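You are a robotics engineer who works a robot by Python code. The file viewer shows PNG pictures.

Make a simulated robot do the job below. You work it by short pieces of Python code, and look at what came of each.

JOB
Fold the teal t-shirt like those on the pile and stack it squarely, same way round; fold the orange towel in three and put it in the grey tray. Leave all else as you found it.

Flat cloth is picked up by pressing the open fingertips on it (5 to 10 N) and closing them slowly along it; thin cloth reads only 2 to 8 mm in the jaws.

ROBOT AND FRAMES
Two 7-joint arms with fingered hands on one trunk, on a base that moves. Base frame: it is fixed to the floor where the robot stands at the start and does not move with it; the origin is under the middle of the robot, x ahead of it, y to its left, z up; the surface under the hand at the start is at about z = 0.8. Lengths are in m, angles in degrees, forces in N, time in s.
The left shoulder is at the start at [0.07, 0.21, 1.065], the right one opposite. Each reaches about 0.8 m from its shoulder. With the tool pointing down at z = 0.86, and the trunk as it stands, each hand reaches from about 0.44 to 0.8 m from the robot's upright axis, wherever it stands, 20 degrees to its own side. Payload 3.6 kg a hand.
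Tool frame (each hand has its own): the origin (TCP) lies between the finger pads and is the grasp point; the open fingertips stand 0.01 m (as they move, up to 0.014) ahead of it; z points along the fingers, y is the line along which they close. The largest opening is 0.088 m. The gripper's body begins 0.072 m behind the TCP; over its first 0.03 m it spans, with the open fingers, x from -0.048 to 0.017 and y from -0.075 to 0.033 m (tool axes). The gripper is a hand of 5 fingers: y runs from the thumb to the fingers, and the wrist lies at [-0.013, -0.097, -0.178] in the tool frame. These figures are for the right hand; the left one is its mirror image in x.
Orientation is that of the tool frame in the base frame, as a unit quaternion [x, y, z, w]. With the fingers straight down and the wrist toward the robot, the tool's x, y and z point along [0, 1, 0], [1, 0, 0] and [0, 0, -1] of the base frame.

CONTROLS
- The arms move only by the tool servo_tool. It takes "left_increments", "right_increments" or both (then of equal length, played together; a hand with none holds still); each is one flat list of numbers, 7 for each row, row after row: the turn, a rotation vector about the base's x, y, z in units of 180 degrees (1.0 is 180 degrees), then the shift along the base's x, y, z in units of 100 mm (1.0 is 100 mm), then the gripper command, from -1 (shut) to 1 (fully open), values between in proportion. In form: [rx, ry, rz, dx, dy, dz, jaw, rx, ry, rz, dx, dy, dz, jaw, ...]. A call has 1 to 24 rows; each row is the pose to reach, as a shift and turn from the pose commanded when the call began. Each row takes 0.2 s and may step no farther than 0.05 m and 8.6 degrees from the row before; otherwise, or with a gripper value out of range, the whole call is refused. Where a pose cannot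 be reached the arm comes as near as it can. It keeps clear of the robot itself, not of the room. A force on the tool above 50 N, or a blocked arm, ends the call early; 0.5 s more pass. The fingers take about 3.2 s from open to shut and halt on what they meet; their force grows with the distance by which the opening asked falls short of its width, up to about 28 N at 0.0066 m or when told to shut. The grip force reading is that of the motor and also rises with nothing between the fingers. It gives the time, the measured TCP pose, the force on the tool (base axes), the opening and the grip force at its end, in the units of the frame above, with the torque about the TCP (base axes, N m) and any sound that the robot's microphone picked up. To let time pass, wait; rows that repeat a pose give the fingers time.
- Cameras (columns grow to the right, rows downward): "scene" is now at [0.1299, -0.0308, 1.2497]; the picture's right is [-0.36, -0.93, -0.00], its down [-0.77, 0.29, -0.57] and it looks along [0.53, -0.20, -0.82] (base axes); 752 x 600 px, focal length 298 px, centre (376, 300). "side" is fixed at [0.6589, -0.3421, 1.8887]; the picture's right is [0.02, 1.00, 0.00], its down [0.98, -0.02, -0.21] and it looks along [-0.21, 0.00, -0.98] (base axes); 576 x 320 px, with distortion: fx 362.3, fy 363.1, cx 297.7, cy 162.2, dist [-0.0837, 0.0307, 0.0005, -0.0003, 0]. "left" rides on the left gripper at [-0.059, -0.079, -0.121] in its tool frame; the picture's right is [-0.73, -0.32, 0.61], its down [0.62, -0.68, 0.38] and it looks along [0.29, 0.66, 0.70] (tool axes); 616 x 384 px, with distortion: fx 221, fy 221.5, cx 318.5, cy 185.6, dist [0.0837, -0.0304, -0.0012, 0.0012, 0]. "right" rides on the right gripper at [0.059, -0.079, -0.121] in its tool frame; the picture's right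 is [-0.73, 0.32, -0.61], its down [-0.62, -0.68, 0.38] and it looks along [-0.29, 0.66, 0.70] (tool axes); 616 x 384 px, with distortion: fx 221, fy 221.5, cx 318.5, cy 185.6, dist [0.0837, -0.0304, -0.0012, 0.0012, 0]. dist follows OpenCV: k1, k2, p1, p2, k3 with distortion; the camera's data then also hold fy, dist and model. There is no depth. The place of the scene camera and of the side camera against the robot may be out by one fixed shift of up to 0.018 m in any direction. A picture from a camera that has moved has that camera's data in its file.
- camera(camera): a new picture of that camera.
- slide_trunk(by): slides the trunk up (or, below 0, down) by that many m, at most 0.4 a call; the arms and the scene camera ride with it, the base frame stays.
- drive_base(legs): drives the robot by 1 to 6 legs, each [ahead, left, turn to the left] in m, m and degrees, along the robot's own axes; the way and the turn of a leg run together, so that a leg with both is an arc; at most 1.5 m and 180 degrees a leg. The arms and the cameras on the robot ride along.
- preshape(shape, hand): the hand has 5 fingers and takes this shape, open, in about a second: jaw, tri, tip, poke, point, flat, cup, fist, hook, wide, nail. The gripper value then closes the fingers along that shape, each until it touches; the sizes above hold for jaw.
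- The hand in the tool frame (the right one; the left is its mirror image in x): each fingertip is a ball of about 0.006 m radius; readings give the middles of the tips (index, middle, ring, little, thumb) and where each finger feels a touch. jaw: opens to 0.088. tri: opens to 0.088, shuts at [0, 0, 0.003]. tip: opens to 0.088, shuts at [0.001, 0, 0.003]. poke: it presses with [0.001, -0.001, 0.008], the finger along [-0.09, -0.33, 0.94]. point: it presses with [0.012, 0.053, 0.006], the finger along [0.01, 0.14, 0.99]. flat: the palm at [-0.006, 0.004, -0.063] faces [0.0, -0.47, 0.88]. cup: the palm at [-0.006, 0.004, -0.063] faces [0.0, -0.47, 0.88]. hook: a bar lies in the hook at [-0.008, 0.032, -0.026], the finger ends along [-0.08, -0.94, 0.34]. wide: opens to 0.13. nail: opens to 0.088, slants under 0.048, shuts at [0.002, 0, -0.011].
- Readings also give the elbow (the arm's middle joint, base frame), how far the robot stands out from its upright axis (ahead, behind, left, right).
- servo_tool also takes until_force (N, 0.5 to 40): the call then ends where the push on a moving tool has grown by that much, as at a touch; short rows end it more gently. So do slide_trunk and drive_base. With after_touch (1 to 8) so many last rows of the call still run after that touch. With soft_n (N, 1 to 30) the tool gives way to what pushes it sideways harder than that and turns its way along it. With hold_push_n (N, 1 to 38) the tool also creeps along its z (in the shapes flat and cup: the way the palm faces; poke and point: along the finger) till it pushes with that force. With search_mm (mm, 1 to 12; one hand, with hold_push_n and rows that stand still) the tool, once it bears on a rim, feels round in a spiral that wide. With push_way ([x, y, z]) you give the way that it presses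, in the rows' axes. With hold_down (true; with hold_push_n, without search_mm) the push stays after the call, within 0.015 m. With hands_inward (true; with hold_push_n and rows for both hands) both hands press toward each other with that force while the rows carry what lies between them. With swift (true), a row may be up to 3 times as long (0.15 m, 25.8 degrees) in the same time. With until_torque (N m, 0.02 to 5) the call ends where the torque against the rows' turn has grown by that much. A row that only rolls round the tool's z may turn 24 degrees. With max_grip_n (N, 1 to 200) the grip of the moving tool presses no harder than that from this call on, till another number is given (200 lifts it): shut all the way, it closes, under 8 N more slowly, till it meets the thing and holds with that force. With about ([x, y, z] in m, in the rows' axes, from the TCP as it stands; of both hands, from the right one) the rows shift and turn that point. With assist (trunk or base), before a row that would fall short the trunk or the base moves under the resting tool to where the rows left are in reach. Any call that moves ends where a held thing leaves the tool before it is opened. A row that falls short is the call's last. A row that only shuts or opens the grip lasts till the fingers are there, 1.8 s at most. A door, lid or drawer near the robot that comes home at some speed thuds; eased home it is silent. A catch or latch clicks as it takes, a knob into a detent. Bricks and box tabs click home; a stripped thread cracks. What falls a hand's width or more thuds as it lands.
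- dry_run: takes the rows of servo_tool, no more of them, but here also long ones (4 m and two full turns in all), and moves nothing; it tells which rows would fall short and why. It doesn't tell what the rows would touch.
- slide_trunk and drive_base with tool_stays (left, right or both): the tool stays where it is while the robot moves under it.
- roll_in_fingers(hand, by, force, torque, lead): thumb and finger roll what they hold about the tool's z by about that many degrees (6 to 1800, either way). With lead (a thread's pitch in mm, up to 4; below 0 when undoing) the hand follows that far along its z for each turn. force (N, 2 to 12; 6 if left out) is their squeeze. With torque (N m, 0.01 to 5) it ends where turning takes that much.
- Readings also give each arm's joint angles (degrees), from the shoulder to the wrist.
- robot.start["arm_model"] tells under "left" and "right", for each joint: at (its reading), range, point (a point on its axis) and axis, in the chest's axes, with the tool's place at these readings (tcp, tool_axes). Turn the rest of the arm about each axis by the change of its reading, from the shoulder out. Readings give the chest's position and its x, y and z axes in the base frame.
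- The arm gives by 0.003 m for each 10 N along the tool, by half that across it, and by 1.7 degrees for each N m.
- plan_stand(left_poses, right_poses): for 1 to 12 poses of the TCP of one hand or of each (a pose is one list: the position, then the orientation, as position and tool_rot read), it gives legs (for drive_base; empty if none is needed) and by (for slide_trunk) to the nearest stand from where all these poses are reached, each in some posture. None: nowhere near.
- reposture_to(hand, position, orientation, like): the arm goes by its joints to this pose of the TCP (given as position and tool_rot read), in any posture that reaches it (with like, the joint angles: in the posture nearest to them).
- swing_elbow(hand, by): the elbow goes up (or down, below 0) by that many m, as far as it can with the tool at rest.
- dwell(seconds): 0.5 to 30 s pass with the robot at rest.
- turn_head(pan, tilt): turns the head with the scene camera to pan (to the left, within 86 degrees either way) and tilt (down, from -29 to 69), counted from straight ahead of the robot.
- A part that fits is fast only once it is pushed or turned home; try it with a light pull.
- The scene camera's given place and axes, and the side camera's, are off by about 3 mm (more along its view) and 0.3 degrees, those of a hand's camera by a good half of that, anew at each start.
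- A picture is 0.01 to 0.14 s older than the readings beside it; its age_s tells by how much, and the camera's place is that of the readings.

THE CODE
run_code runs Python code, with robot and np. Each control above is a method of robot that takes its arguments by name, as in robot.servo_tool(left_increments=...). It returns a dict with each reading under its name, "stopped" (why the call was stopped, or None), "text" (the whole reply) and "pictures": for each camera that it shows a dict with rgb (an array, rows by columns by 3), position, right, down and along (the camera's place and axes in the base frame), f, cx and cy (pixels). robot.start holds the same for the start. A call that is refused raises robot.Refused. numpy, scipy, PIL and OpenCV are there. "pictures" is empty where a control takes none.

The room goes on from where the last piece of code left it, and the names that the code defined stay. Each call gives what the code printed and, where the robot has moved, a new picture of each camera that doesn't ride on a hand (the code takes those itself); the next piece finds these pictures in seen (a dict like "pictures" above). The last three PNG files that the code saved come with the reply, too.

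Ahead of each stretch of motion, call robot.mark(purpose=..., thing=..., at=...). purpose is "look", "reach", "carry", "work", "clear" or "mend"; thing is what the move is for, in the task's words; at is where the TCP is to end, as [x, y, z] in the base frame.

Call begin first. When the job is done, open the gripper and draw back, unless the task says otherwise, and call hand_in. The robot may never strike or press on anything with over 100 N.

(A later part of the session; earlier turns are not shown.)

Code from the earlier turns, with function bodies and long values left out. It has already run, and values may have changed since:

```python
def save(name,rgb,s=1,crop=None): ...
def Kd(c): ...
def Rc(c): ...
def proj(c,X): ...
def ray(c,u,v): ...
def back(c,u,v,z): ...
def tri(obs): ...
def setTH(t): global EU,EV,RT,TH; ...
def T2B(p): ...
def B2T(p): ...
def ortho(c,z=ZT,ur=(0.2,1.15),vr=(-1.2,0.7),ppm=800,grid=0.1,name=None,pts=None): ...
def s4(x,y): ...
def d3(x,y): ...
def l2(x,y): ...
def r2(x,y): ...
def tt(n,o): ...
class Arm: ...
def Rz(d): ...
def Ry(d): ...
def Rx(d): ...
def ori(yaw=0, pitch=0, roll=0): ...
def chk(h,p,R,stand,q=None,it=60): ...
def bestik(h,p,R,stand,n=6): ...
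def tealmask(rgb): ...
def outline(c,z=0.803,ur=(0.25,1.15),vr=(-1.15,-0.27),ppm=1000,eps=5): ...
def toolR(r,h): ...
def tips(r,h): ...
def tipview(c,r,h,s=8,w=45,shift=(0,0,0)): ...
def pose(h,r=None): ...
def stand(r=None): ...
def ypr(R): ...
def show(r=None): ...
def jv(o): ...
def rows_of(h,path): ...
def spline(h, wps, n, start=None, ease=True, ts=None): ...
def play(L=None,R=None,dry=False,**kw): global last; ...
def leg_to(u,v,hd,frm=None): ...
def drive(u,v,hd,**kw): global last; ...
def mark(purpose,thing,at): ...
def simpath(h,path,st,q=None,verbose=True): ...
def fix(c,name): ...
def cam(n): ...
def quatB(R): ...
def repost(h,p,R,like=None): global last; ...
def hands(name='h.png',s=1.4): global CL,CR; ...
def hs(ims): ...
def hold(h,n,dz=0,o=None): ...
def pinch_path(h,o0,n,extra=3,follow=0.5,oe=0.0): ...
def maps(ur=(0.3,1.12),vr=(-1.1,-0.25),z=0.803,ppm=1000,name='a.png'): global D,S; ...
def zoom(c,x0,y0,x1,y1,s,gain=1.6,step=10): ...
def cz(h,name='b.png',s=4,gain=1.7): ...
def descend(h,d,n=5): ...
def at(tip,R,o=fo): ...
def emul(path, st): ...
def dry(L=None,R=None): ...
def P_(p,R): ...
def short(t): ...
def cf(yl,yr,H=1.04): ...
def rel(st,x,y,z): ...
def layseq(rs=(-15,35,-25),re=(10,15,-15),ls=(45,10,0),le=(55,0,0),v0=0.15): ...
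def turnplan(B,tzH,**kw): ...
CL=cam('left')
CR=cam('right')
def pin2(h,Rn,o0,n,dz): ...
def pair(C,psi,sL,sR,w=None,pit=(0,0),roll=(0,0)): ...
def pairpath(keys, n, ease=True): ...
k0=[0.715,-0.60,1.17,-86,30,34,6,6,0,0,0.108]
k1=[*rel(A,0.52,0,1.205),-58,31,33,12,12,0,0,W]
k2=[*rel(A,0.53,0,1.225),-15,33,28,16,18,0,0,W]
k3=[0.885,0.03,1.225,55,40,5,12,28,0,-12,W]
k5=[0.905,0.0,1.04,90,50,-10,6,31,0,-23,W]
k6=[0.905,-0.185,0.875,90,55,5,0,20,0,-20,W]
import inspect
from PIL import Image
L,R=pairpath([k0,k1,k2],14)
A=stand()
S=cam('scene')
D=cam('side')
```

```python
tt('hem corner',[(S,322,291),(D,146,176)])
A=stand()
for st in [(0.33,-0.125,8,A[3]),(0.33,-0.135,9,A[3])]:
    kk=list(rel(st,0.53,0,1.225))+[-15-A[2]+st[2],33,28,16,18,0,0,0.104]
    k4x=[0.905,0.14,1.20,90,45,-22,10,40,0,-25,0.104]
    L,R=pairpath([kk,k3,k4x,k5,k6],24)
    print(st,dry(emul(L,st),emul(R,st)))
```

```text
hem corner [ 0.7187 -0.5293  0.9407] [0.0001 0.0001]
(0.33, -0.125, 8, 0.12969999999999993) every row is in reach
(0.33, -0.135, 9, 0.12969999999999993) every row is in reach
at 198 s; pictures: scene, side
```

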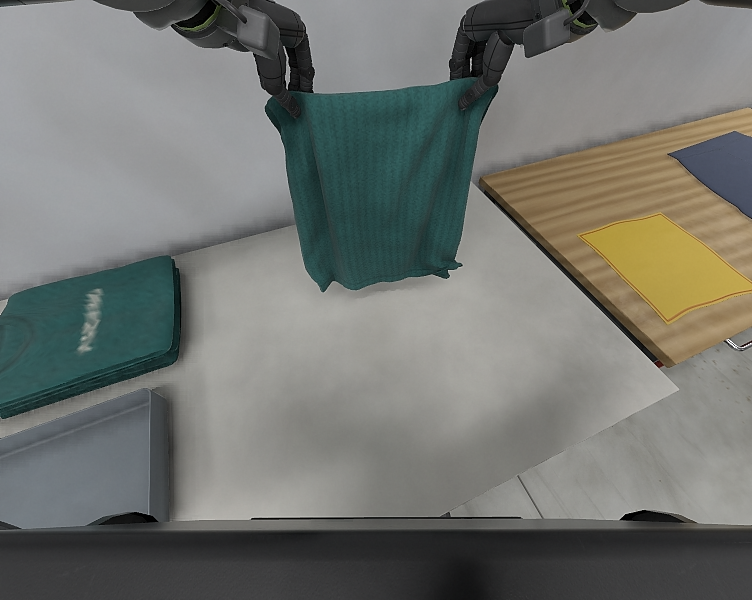

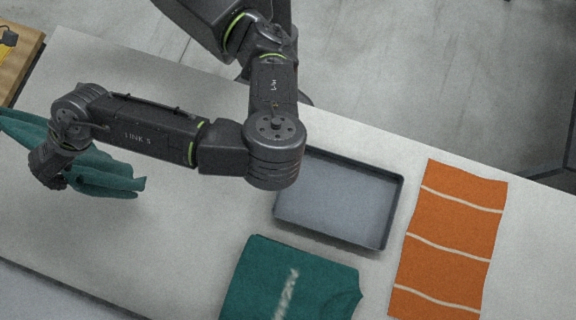

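```python
drive(0.33,-0.13,8)
```

```text
t 200.6 stopped: None stand [ 0.329 -0.126  8.37   0.13 ]
  left [0.8262 0.0513 1.2254] [-18.5  13.4   9. ] F [ 0.2 -1.  -1.4] open 0.003 grip 22.3 q [ 137   44 -110  115   82  -58   49] elb [0.51 0.31 1.36]
  right [ 0.882  -0.1494  1.2251] [44.7 16.1 -8.6] F [ 0.6  0.7 -0.9] open 0.0021 grip 21.7 q [ 138   45 -117  110   89  -44   34] elb [ 0.62 -0.5   1.36]
at 201 s; pictures: scene, side
```

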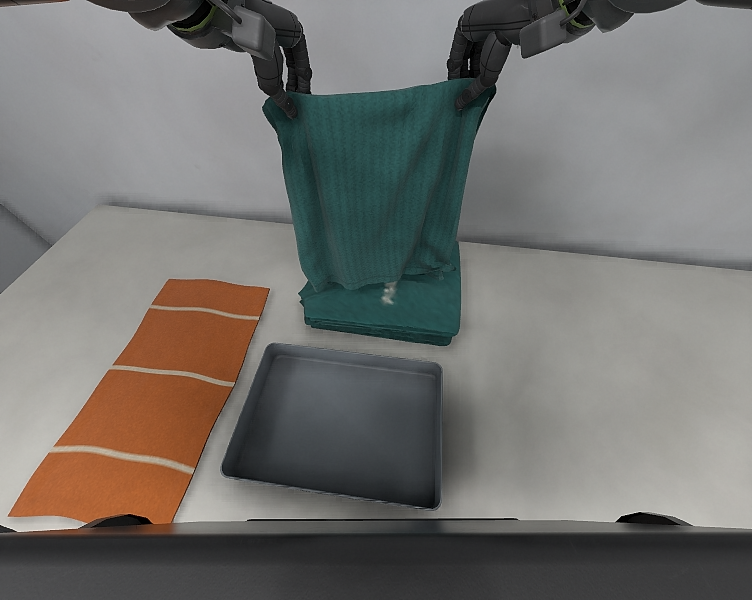

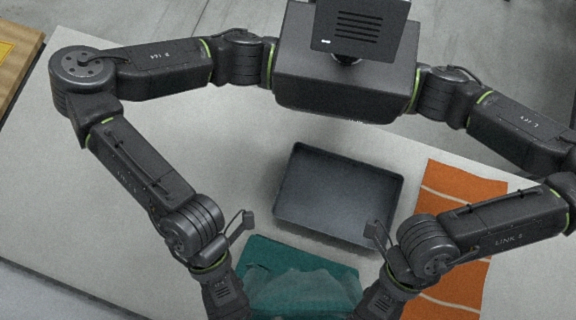

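```python
pl,pr=pose('left')[0],pose('right')[0]
c=(pl+pr)/2; d=pl-pr; psi=np.degrees(np.arctan2(-d[0],d[1])); print(c,psi,np.linalg.norm(d))
kb=list(c)+[psi,33,28,16,18,0,0,0.104]
k4=[0.905,0.14,1.20,90,45,-22,10,40,0,-25,0.104]
L,R=pairpath([kb,k3,k4],20)
t=dry(L,R);print(t)
if 'every row is in reach' in t:
    play(L,R); hands()
```

```text
[ 0.85409126 -0.0490307   1.22525   ] 15.555290096236977 0.20834668223900282
every row is in reach
t 207.7 stopped: None stand [ 0.329 -0.126  8.37   0.13 ]
  left [0.8019 0.1401 1.2003] [44.8  7.1  7.2] F [ 2.3  0.2 -0.4] open 0.0006 grip 21.8 q [ 155   23 -139  109   98  -78   97] elb [0.49 0.22 1.45]
  right [1.0096 0.141  1.1995] [ 83.2  44.4 -14.1] F [-1.6 -1.  -0.7] open 0.0016 grip 21.2 q [ 91  -8 -64  26 126 -37 -69] elb [ 0.72 -0.21  1.21]
at 208 s; pictures: scene, side, h.png
```

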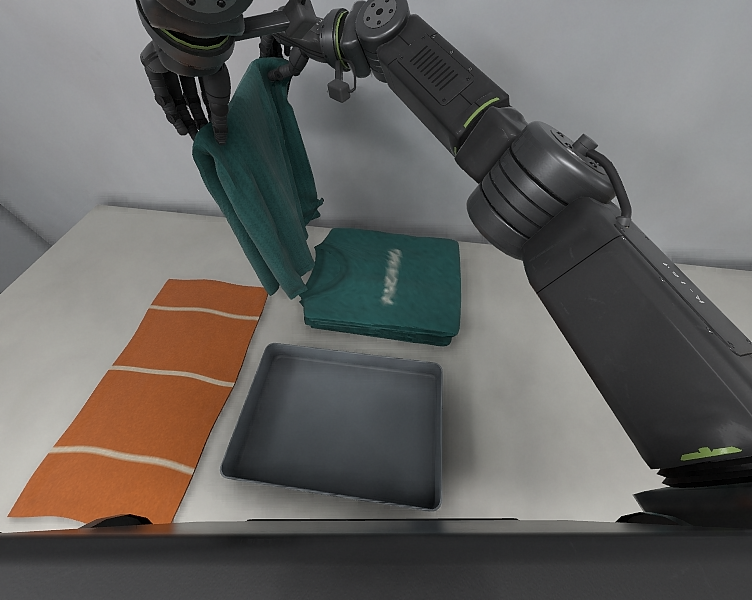

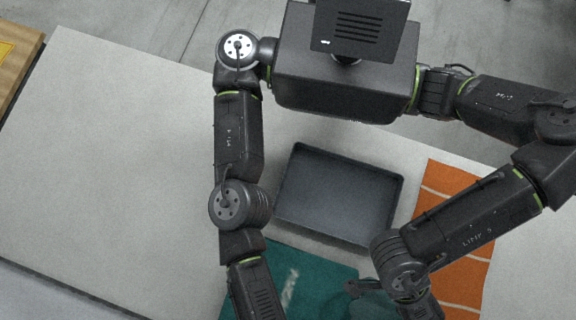

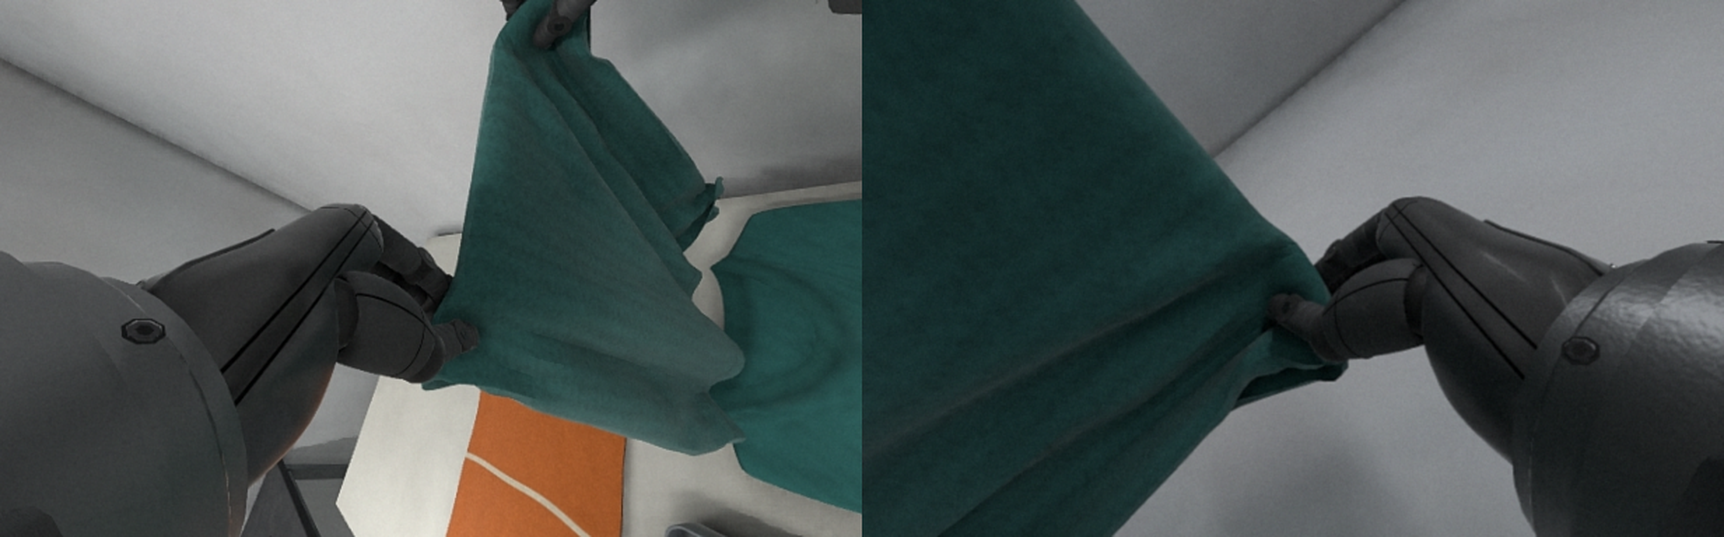

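```python
S=cam('scene');D=cam('side')
Image.fromarray(zoom(S,170,40,480,360,5).astype(np.uint8)).save('z.png')
Image.fromarray(hs([zoom(CL,420,100,616,384,4)]).astype(np.uint8)).save('z2.png')
```

```text
at 209 s; pictures: z.png, z2.png
```

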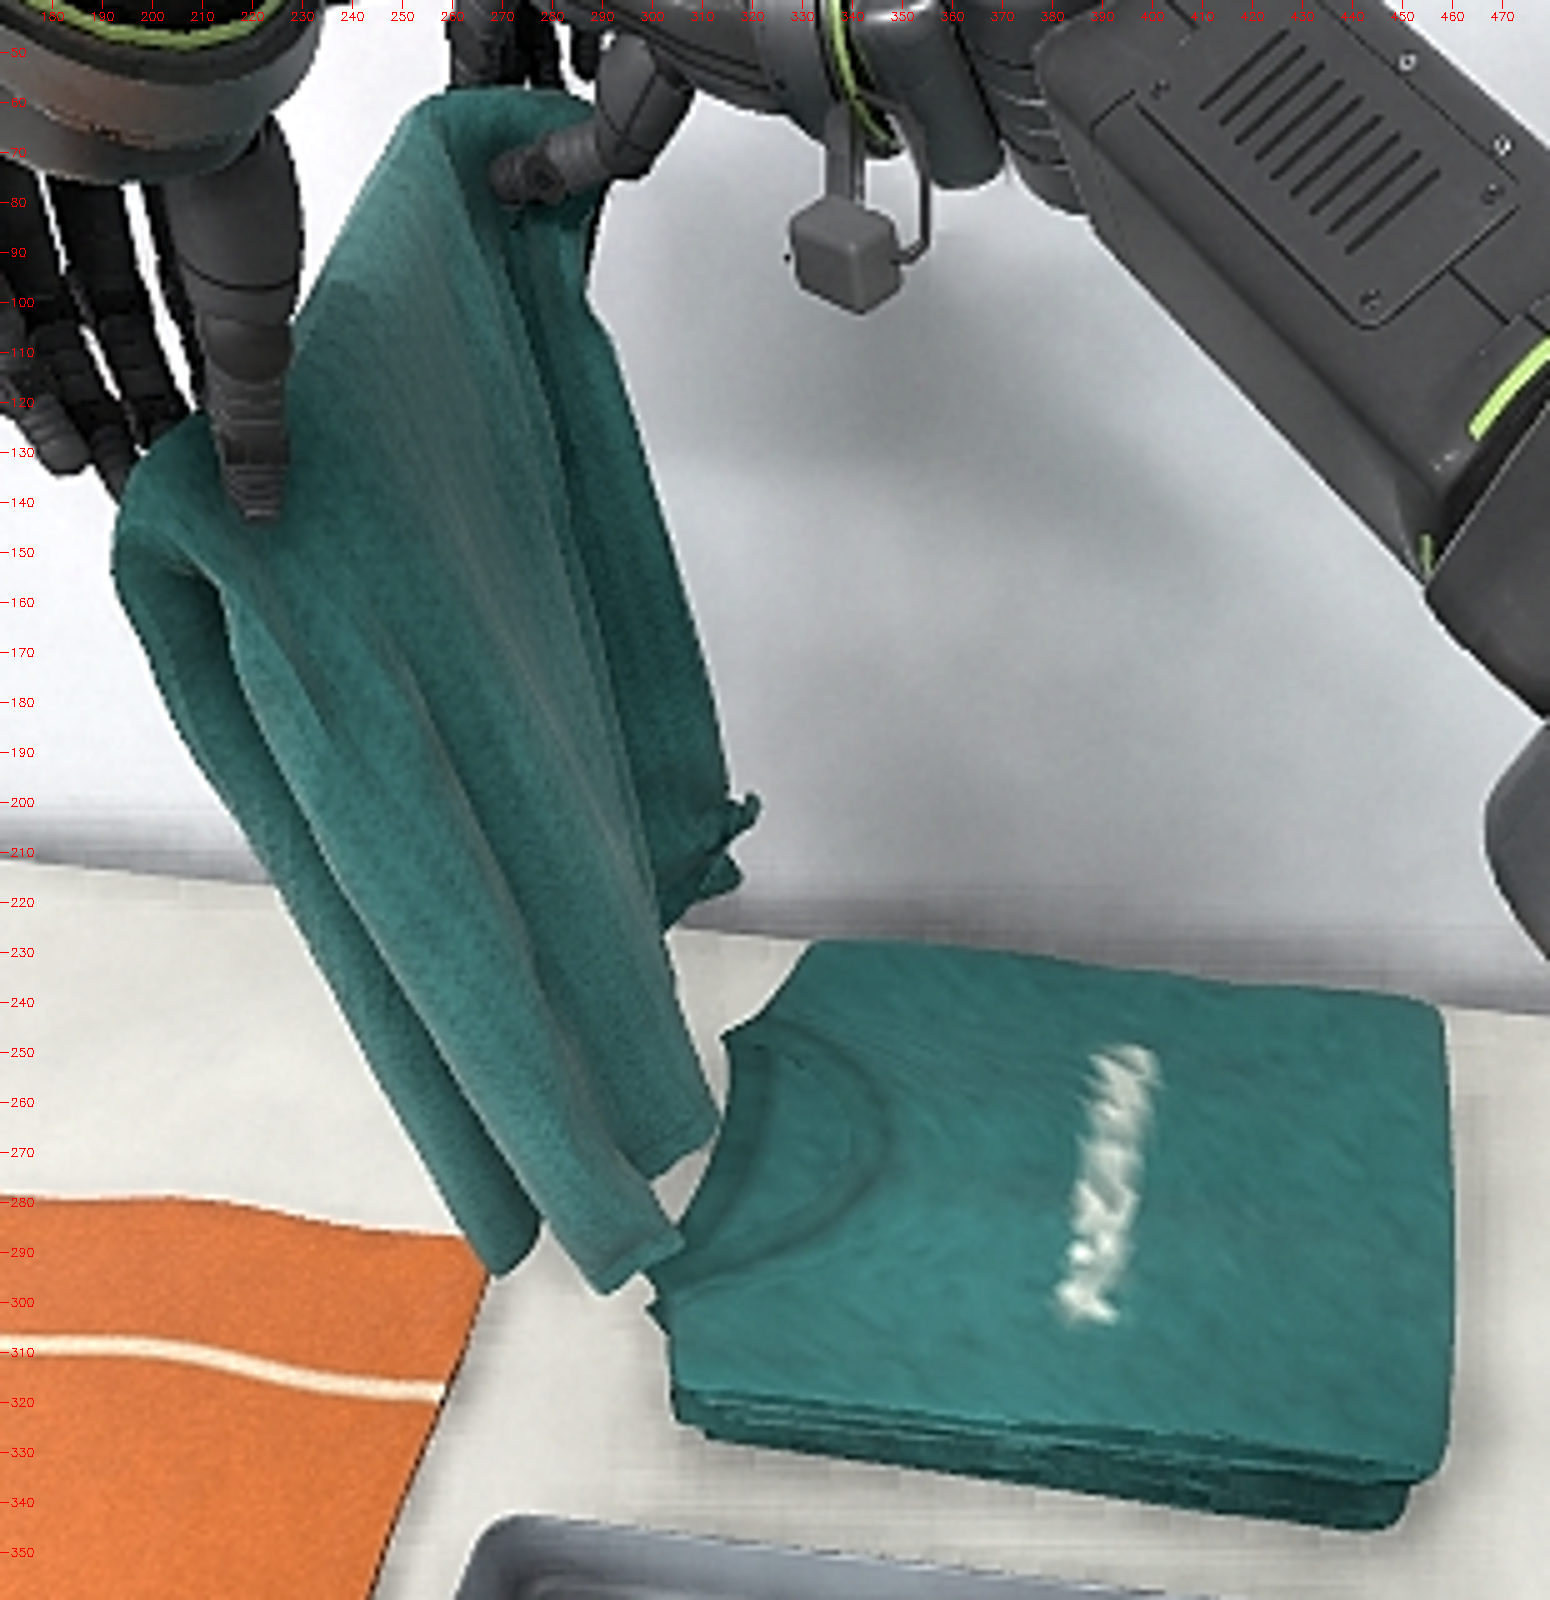

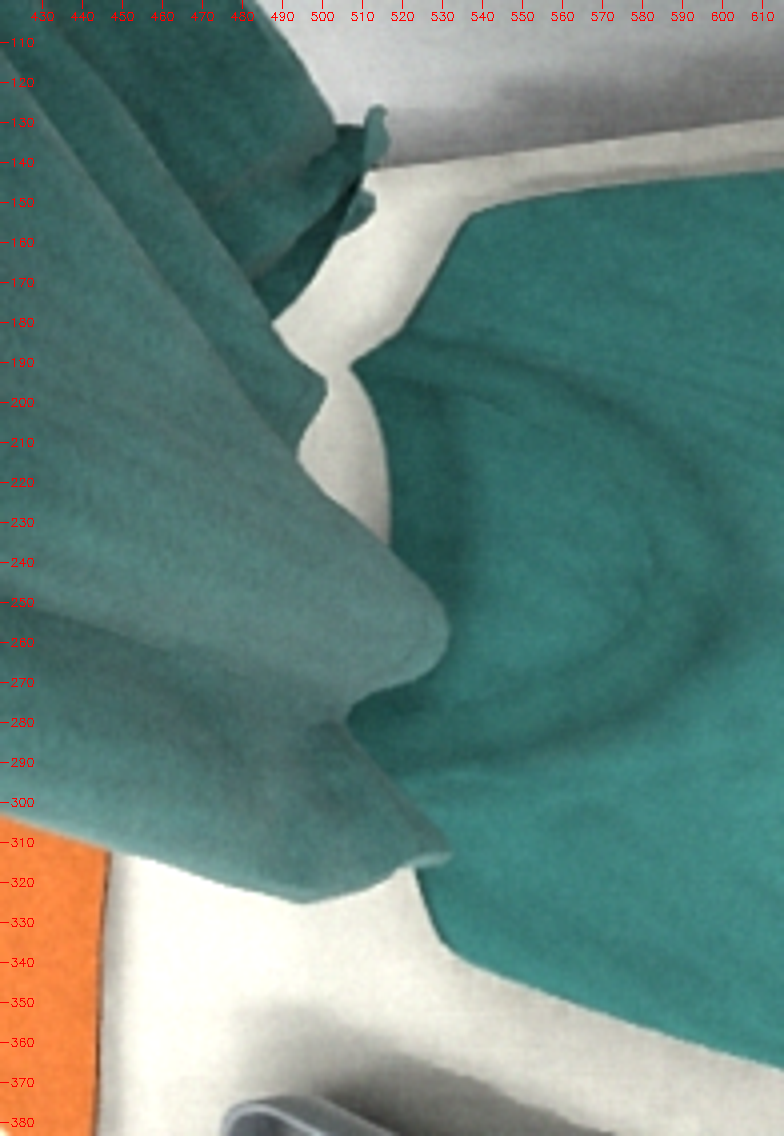

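```python
tt('near hem corner',[(S,306,288),(CL,532,313)])
tt('near hem edge',[(S,291,298),(CL,496,325)])
tt('hem bulge',[(S,313,264),(CL,531,258)])
tt('far hem tip',[(S,321,199),(CL,514,126)])
tt('far hem tip2',[(S,317,216),(CL,513,149)])
tt('pile collar tip far',[(S,314,247),(CL,507,191)])
tt('pile shoulder far',[(S,333,228),(CL,537,153)])
tt('pile shoulder near',[(S,304,317),(CL,533,337)])
for nm,p in [('sh far',(333,228)),('fold far',(457,240)),('fold near',(458,334)),('sh near',(304,317)),('tip far',(314,247)),('tip near',(299,293))]:
    print(nm,B2T(back(S,*p,0.85)).round(3))
print(B2T(S['position']))
for z in (0.92,0.93,0.94,0.95): print(z,B2T(back(S,270,294,z)).round(3))
Image.fromarray(np.clip(ortho(S,0.85,(0.65,1.12),(-0.32,0.25),2000,0.05)*1.3,0,255).astype(np.uint8)).save('a.png')
```

```text
near hem corner [0.7924 0.0842 0.9178] [0. 0.]
near hem edge [0.7673 0.112  0.9137] [0.0043 0.0043]
hem bulge [0.854  0.0867 0.9184] [0.0002 0.0002]
far hem tip [1.0301 0.1086 0.9452] [0.0025 0.0025]
far hem tip2 [1.0127 0.1173 0.9095] [0.0045 0.0045]
pile collar tip far [0.9729 0.1308 0.8426] [0.0005 0.0005]
pile shoulder far [1.0329 0.0951 0.8561] [0.0011 0.0011]
pile shoulder near [0.7646 0.0929 0.8533] [0.0003 0.0003]
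sh far [1.04  0.096 0.85 ]
fold far [ 1.043 -0.222  0.85 ]
fold near [ 0.773 -0.222  0.85 ]
sh near [0.766 0.094 0.85 ]
tip far [0.966 0.127 0.85 ]
tip near [0.825 0.123 0.85 ]
[ 0.46629754 -0.10062119  1.3794    ]
0.92 [0.767 0.147 0.92 ]
0.93 [0.76  0.142 0.93 ]
0.94 [0.754 0.136 0.94 ]
0.95 [0.747 0.131 0.95 ]
at 209 s; pictures: a.png
```

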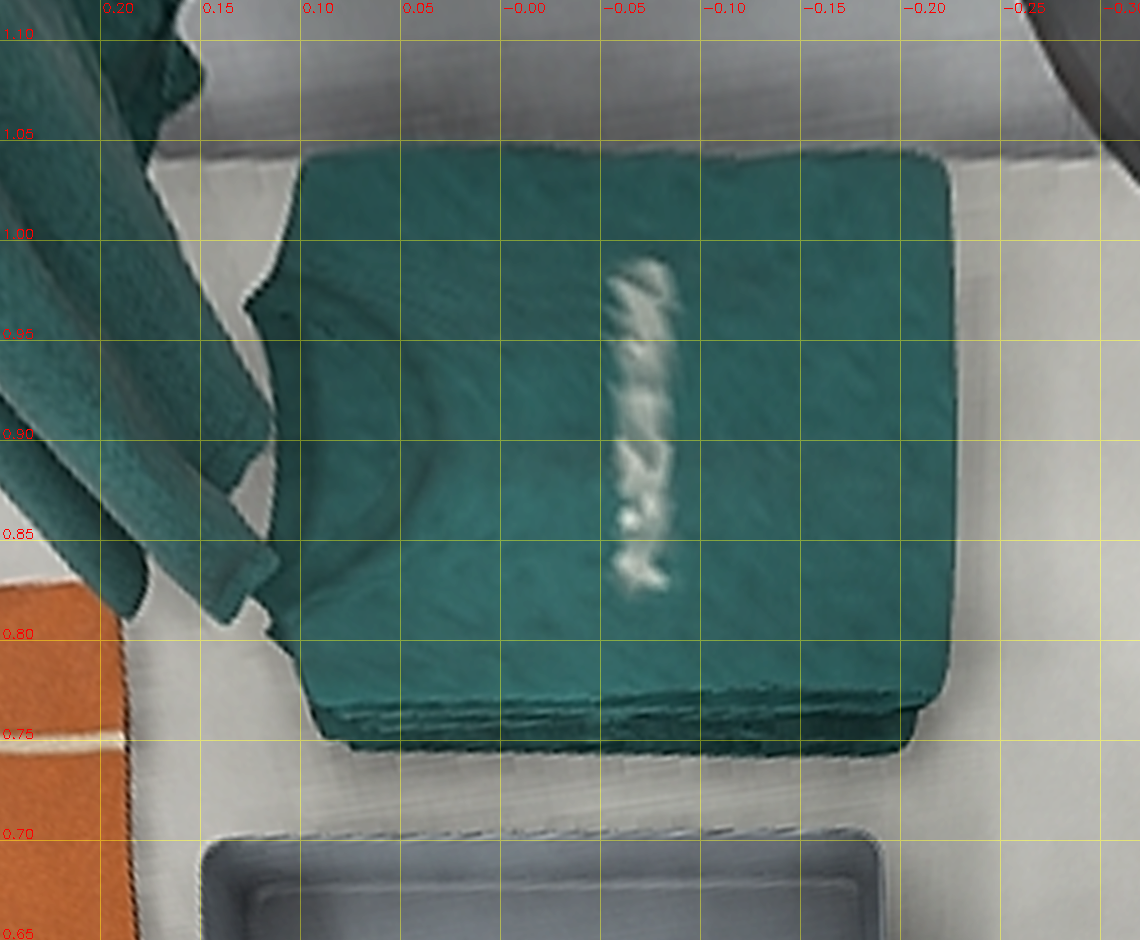

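```python
def lay(pLe,pRe,sLe=55,sRe=5,rRe=-20,n=20,ve=-0.172,ze=0.882):
    def k(v,z,f): return [0.906,v,z,90,45+(sLe-45)*f,-22+(sRe+22)*f,10+(pLe-10)*f,40+(pRe-40)*f,0,-25+(rRe+25)*f,0.104]
    return [k4,k(0.141,1.155,0),k(0.11,1.115,0.1),k(0.0,1.02,0.45),k(-0.12,0.918,0.85),k(ve,ze,1)]
for a in [(0,20),(12,30),(20,35),(25,35,65),(30,40,70)]:
    L,R=pairpath(lay(*a),18)
    print(a,dry(L,R)[:700])
```

```text
(0, 20) every row is in reach
(12, 30) left hand would fall short: row 17, 18 (row 17: the arm would meet the robot's body; short by 0.021 m and 0.0 degrees; no clear posture reaches the last pose from here; it does with the base -0.071 m ahead and -0.071 to the left; it does with the tool turned by [-4.0, 14.0, 3.0] degrees about the base axes; with assist the robot looks for a place from which the rows are in reach)
(20, 35) left hand would fall short: row 14, 15, 16, 17, 18 (row 14: the arm would meet the robot's body; short by 0.011 m and 0.0 degrees; no clear posture reaches the last pose from here; it does with the base -0.071 m ahead and -0.071 to the left; it does with the tool turned by [-13.0, 7.0, 1.0] degrees about the base axes; with assist the robot looks for a place from which the rows are in reach)
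right hand would fall short: row 17, 18 (row 17: the arm is stretched; short by 0.01 m and 1.0 degrees; the last pose is in reach with the trunk moved by -0.05 m; with assist the robot looks for a place from which the rows are in reach)
(25, 35, 65) left hand would fall short: row 14, 15, 16, 17, 18 (row 14: the arm would meet the robot's body; short by 0.009 m and 1.0 degrees; no clear posture reaches the last pose from here; it does with the base -0.071 m ahead and -0.071 to the left; it does with the tool turned by [-15.0, -1.0, -3.0] degrees about the base axes; with assist the robot looks for a place from which the rows are in reach)
right hand would fall short: row 17, 18 (row 17: the arm is stretched; short by 0.01 m and 1.0 degrees; the last pose is in reach with the trunk moved by -0.05 m; with assist the robot looks for a place from which the rows are in reach)
(30, 40, 70) left hand would fall short: row 14, 15, 16, 17, 18 (row 14: the arm would meet the robot's body; short by 0.022 m and 2.0 degrees; no clear posture reaches the last pose from here; it does with the base -0.071 m ahead and -0.071 to the left; it does with the tool turned by [-30.0, 1.0, -5.0] degrees about the base axes; with assist the robot looks for a place from which the rows are in reach)
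right hand would fall short: row 15, 16, 17, 18 (row 15: joint 6 at its end (1 is at the shoulder); short by 0.005 m and 0.0 degrees; the last pose is in reach with the trunk moved by -0.05 m; with assist the robot looks for a place from which the rows are in reach)
at 209 s; pictures: scene, side
```

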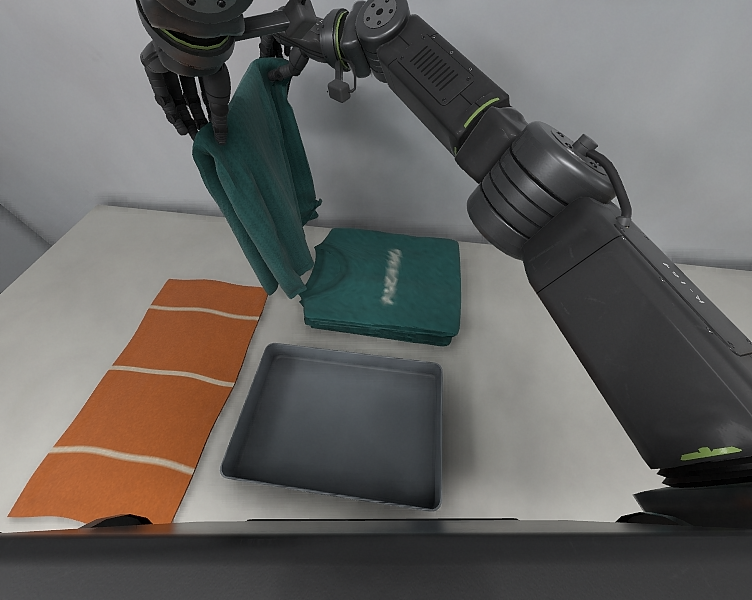

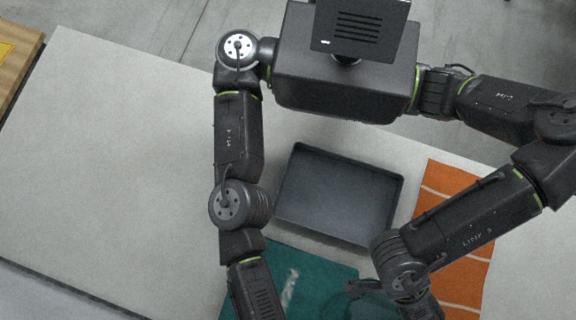

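```python
L,R=pairpath(lay(2,22),22)
t=dry(L,R);print(t)
if 'every row is in reach' in t:
    play(L,R); hands()
    S=cam('scene')
    Image.fromarray(np.clip(ortho(S,0.865,(0.65,1.12),(-0.32,0.25),2000,0.05)*1.3,0,255).astype(np.uint8)).save('a.png')
```

```text
every row is in reach
t 214.1 stopped: None stand [ 0.329 -0.126  8.37   0.13 ]
  left [ 0.8017 -0.173   0.8835] [35.2  1.4  1.7] F [1.6 2.  1.8] open 0.0007 grip 22.4 q [  98  -18 -123   83   72  -81  133] elb [0.67 0.02 1.22]
  right [ 1.009  -0.1747  0.883 ] [102.6  19.1 -23.3] F [-1.   2.   1.5] open 0.0009 grip 22.3 q [  65   27  -69   41  131  -60 -112] elb [ 0.71 -0.4   1.08]
at 214 s; pictures: scene, side, h.png, a.png
```

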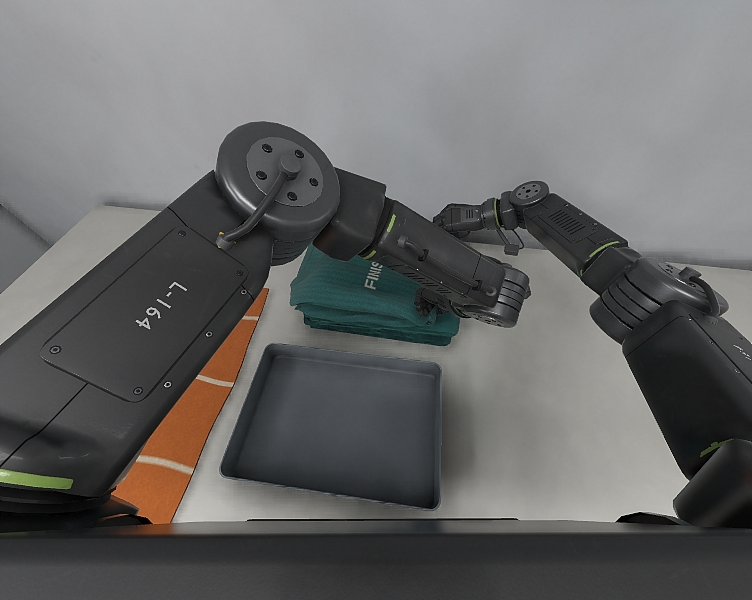

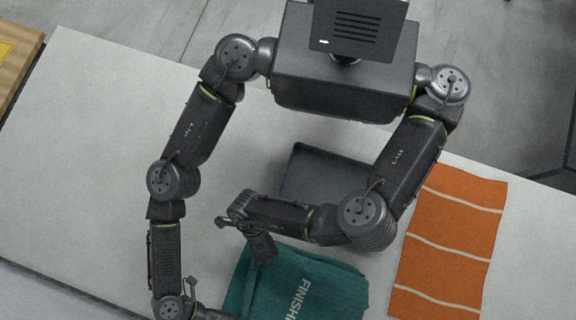

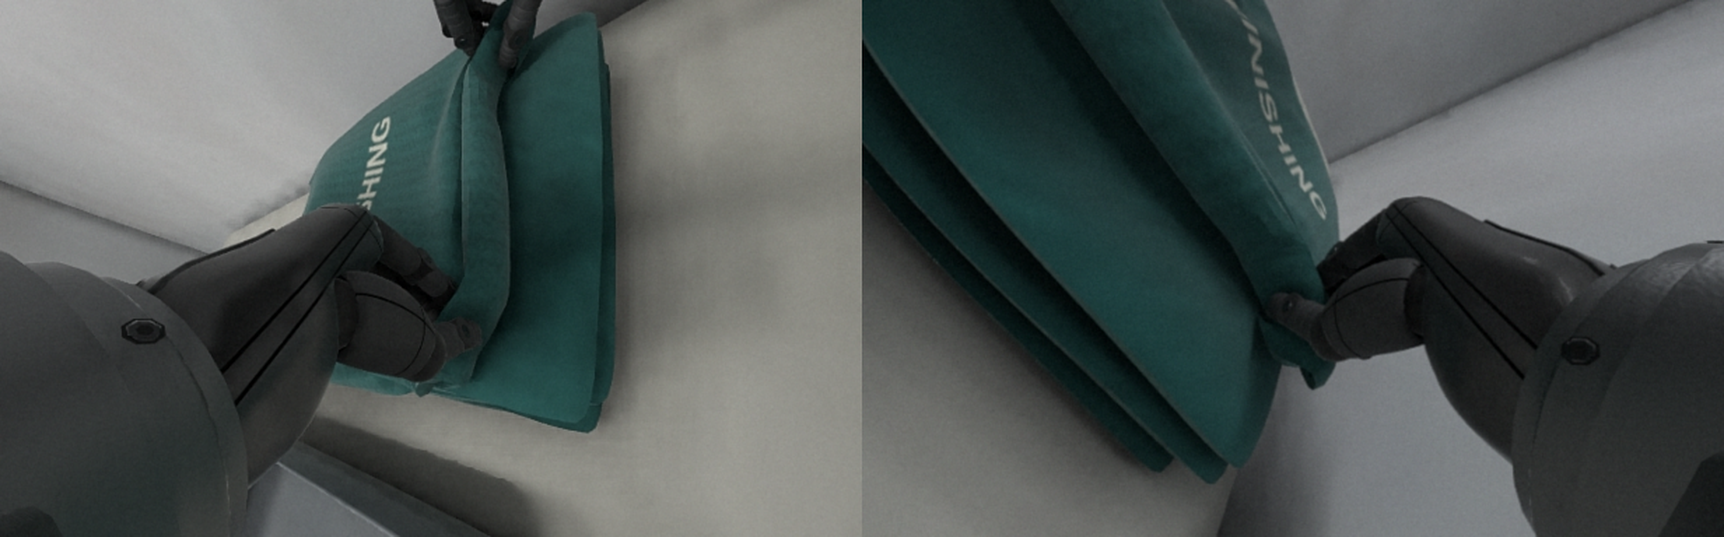

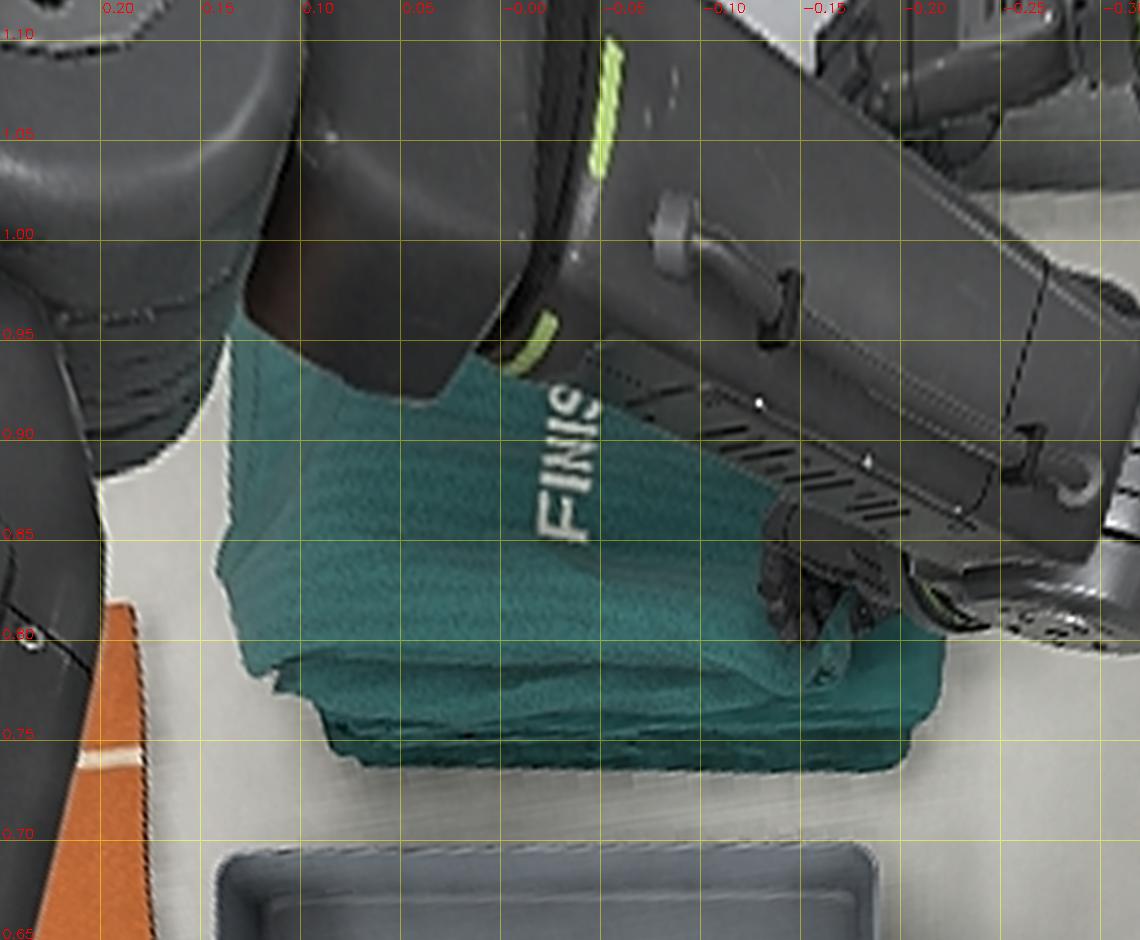

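```python
S=cam('scene');D=cam('side')
Image.fromarray(hs([zoom(S,275,235,475,355,5),zoom(D,210,230,390,320,5)]).astype(np.uint8)).save('z.png')
Image.fromarray(hs([zoom(CL,200,0,460,320,3),zoom(CR,100,0,360,360,3)]).astype(np.uint8)).save('z2.png')
Image.fromarray(np.clip(hs([ortho(c,0.875,(0.70,1.10),(-0.28,0.2),1900,0.05) for c in (D,S)])*1.3,0,255).astype(np.uint8)).save('a.png')
```

```text
at 214 s; pictures: z.png, z2.png, a.png
```

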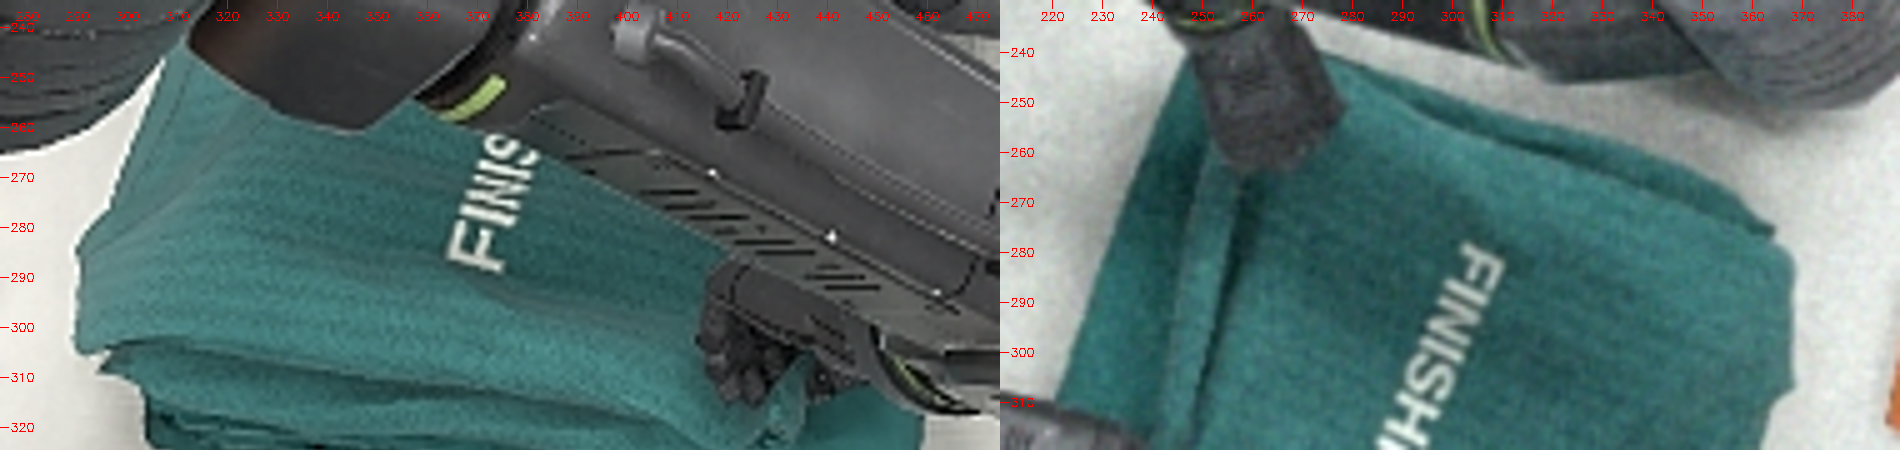

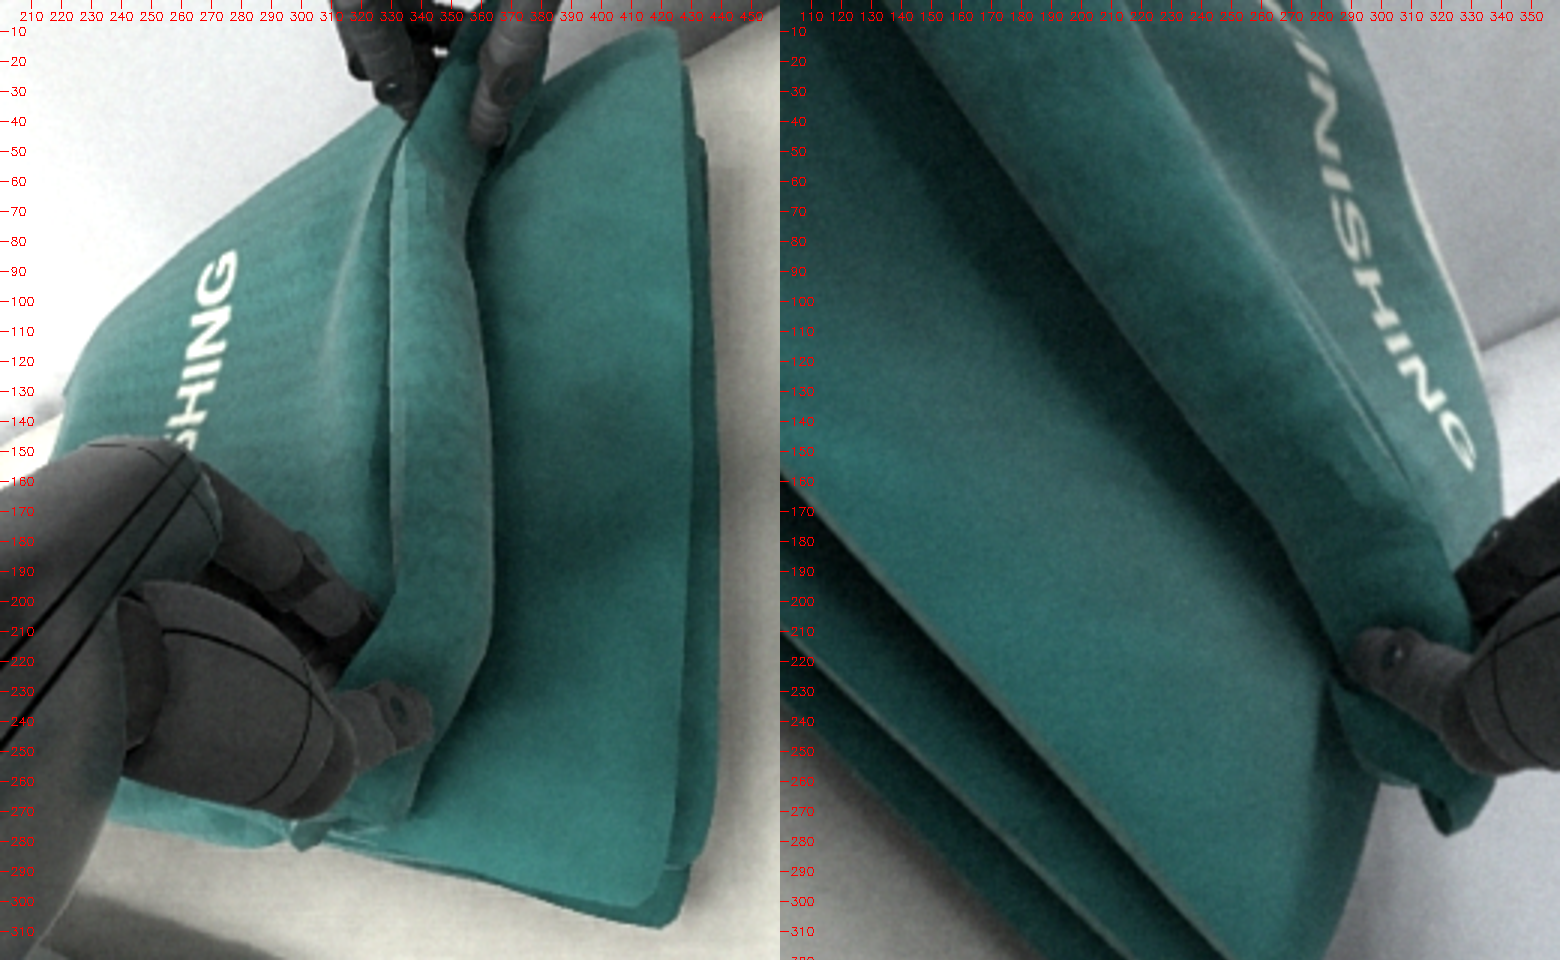

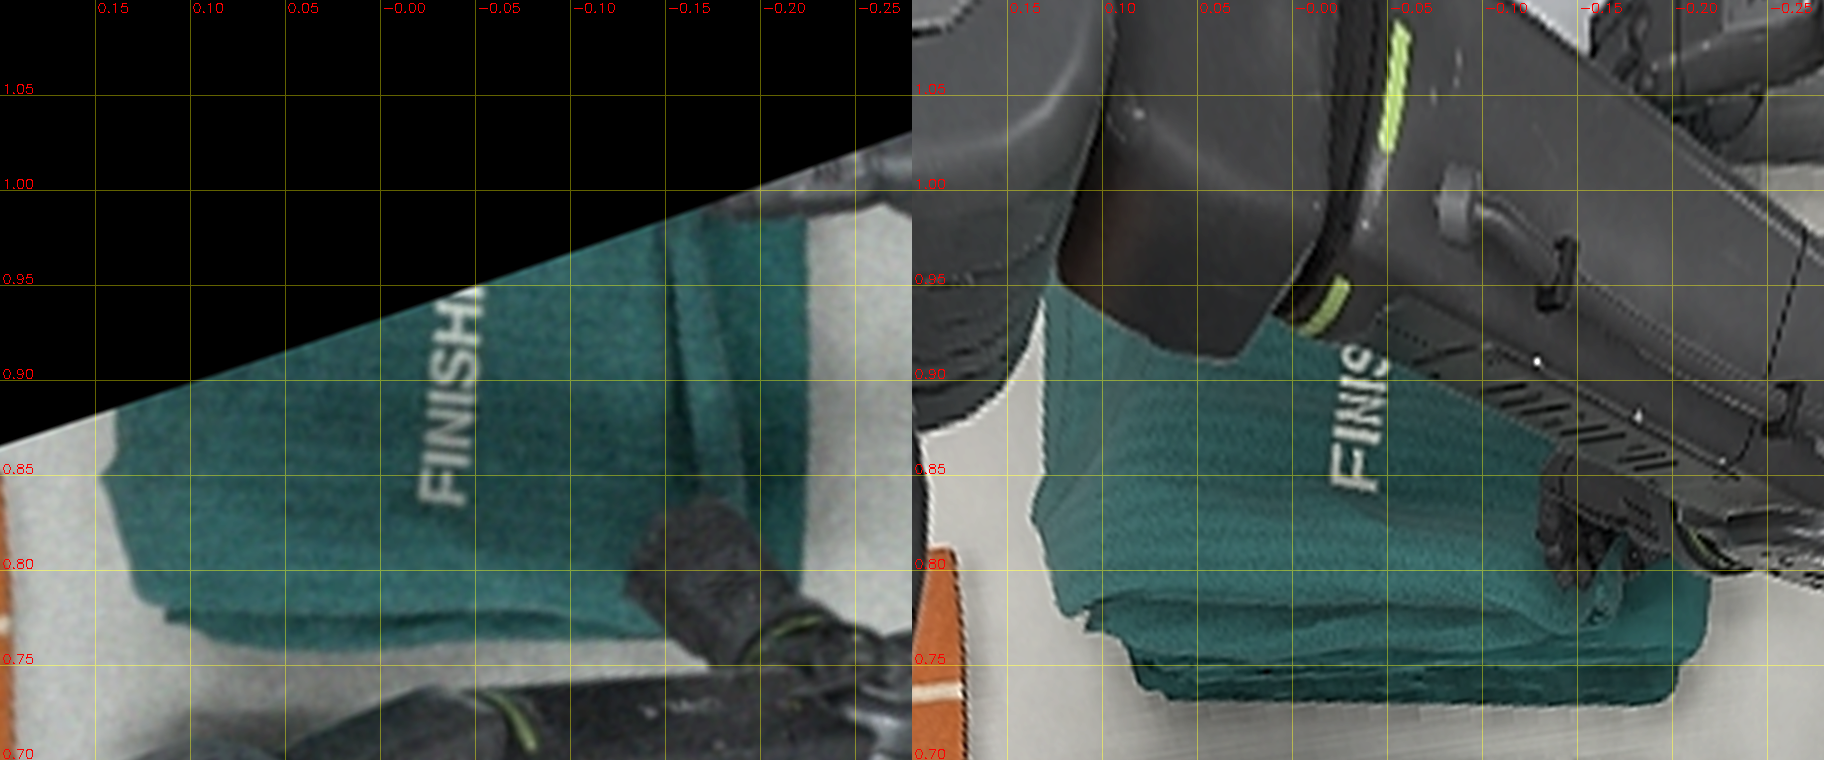

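```python
tt('F corner',[(S,364.5,287),(D,302.5,277.5)])
tt('collar tip',[(S,290,284),(D,368.5,307)])
tt('shoulder',[(S,291,305),(D,368,281)])
tt('hem corner',[(S,294.5,309),(D,364.5,276)])
kn=[0.9055,-0.174,0.883,90,55,5,2,22,0,-20,0.104]
for sL,pL,rL in [(55,2,0),(55,-4,0),(65,2,0),(55,2,8),(55,2,-8),(45,2,0),(55,8,10),(55,15,15)]:
    K=[kn,[0.9055,-0.187,0.903,90,(55+sL)/2,5,(2+pL)/2,22,rL/2,-20,0.104],[0.9055,-0.203,0.888,90,sL,5,pL,22,rL,-20,0.104],[0.9055,-0.24,0.89,90,sL,5,pL,22,rL,-20,0.104]]
    L,R=pairpath(K,10,ease=False)
    print((sL,pL,rL),[round(l[0][1],3) for l in L],dry(L,R)[:330])
```

```text
F corner [ 0.8292 -0.0356  0.8958] [0.0101 0.0101]
collar tip [0.8529 0.1546 0.8401] [0.0012 0.0012]
shoulder [0.7862 0.1278 0.8577] [0.0021 0.0021]
hem corner [0.776  0.1151 0.8607] [0.001 0.001]
(55, 2, 0) [np.float64(-0.178), np.float64(-0.183), np.float64(-0.188), np.float64(-0.193), np.float64(-0.199), np.float64(-0.206), np.float64(-0.214), np.float64(-0.222), np.float64(-0.231), np.float64(-0.24)] left hand would fall short: row 7, 8, 9, 10 (row 7: joint 2, 6 at its end (1 is at the shoulder); short by 0.005 m and 0.0 degrees; no clear posture reaches the last pose from here; it does with the base -0.071 m ahead and -0.071 to the left; it does with the tool turned by [-4.0, 15.0, 0.0] degrees about the base axes; with ass
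(55, -4, 0) [np.float64(-0.178), np.float64(-0.183), np.float64(-0.188), np.float64(-0.193), np.float64(-0.199), np.float64(-0.206), np.float64(-0.214), np.float64(-0.222), np.float64(-0.231), np.float64(-0.24)] every row is in reach
(65, 2, 0) [np.float64(-0.178), np.float64(-0.183), np.float64(-0.188), np.float64(-0.193), np.float64(-0.199), np.float64(-0.206), np.float64(-0.214), np.float64(-0.222), np.float64(-0.231), np.float64(-0.24)] every row is in reach
(55, 2, 8) [np.float64(-0.178), np.float64(-0.183), np.float64(-0.188), np.float64(-0.193), np.float64(-0.199), np.float64(-0.206), np.float64(-0.214), np.float64(-0.222), np.float64(-0.231), np.float64(-0.24)] left hand would fall short: row 8, 9, 10 (row 8: joint 2, 6 at its end (1 is at the shoulder); short by 0.01 m and 0.0 degrees; no clear posture reaches the last pose from here; it does with the base -0.071 m ahead and -0.071 to the left; it does with the tool turned by [-4.0, 14.0, 2.0] degrees about the base axes; with assist 
(55, 2, -8) [np.float64(-0.178), np.float64(-0.183), np.float64(-0.188), np.float64(-0.193), np.float64(-0.199), np.float64(-0.206), np.float64(-0.214), np.float64(-0.222), np.float64(-0.231), np.float64(-0.24)] left hand would fall short: row 6, 7, 8, 9, 10 (row 6: joint 2, 6 at its end (1 is at the shoulder); short by 0.009 m and 1.0 degrees; no clear posture reaches the last pose from here; it does with the base -0.071 m ahead and -0.071 to the left; it does with the tool turned by [-4.0, 15.0, -1.0] degrees about the base axes; with
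(45, 2, 0) [np.float64(-0.178), np.float64(-0.183), np.float64(-0.188), np.float64(-0.193), np.float64(-0.199), np.float64(-0.206), np.float64(-0.214), np.float64(-0.222), np.float64(-0.231), np.float64(-0.24)] left hand would fall short: row 5, 6, 7, 8, 9, 10 (row 5: joint 2, 6 at its end (1 is at the shoulder); short by 0.012 m and 2.0 degrees; no clear posture reaches the last pose from here; it does with the base -0.071 m ahead and -0.071 to the left; it does with the tool turned by [-14.0, 5.0, 0.0] degrees about the base axes; wi
(55, 8, 10) [np.float64(-0.178), np.float64(-0.183), np.float64(-0.188), np.float64(-0.193), np.float64(-0.199), np.float64(-0.206), np.float64(-0.214), np.float64(-0.222), np.float64(-0.231), np.float64(-0.24)] left hand would fall short: row 4, 5, 6, 7, 8, 9, 10 (row 4: joint 2, 6 at its end (1 is at the shoulder); short by 0.004 m and 1.0 degrees; no clear posture reaches the last pose from here; it does with the base -0.071 m ahead and -0.071 to the left; it does with the tool turned by [-14.0, -4.0, 1.0] degrees about the base axes
(55, 15, 15) [np.float64(-0.178), np.float64(-0.183), np.float64(-0.188), np.float64(-0.193), np.float64(-0.199), np.float64(-0.206), np.float64(-0.214), np.float64(-0.222), np.float64(-0.231), np.float64(-0.24)] left hand would fall short: row 3, 4, 5, 6, 7, 8, 9, 10 (row 3: joint 2, 6 at its end (1 is at the shoulder); short by 0.004 m and 2.0 degrees; no clear posture reaches the last pose from here; it does with the base 0.0 m ahead and -0.1 to the left; it does with the tool turned by [-29.0, -7.0, 2.0] degrees about the base axes;
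at 214 s; pictures: scene, side
```

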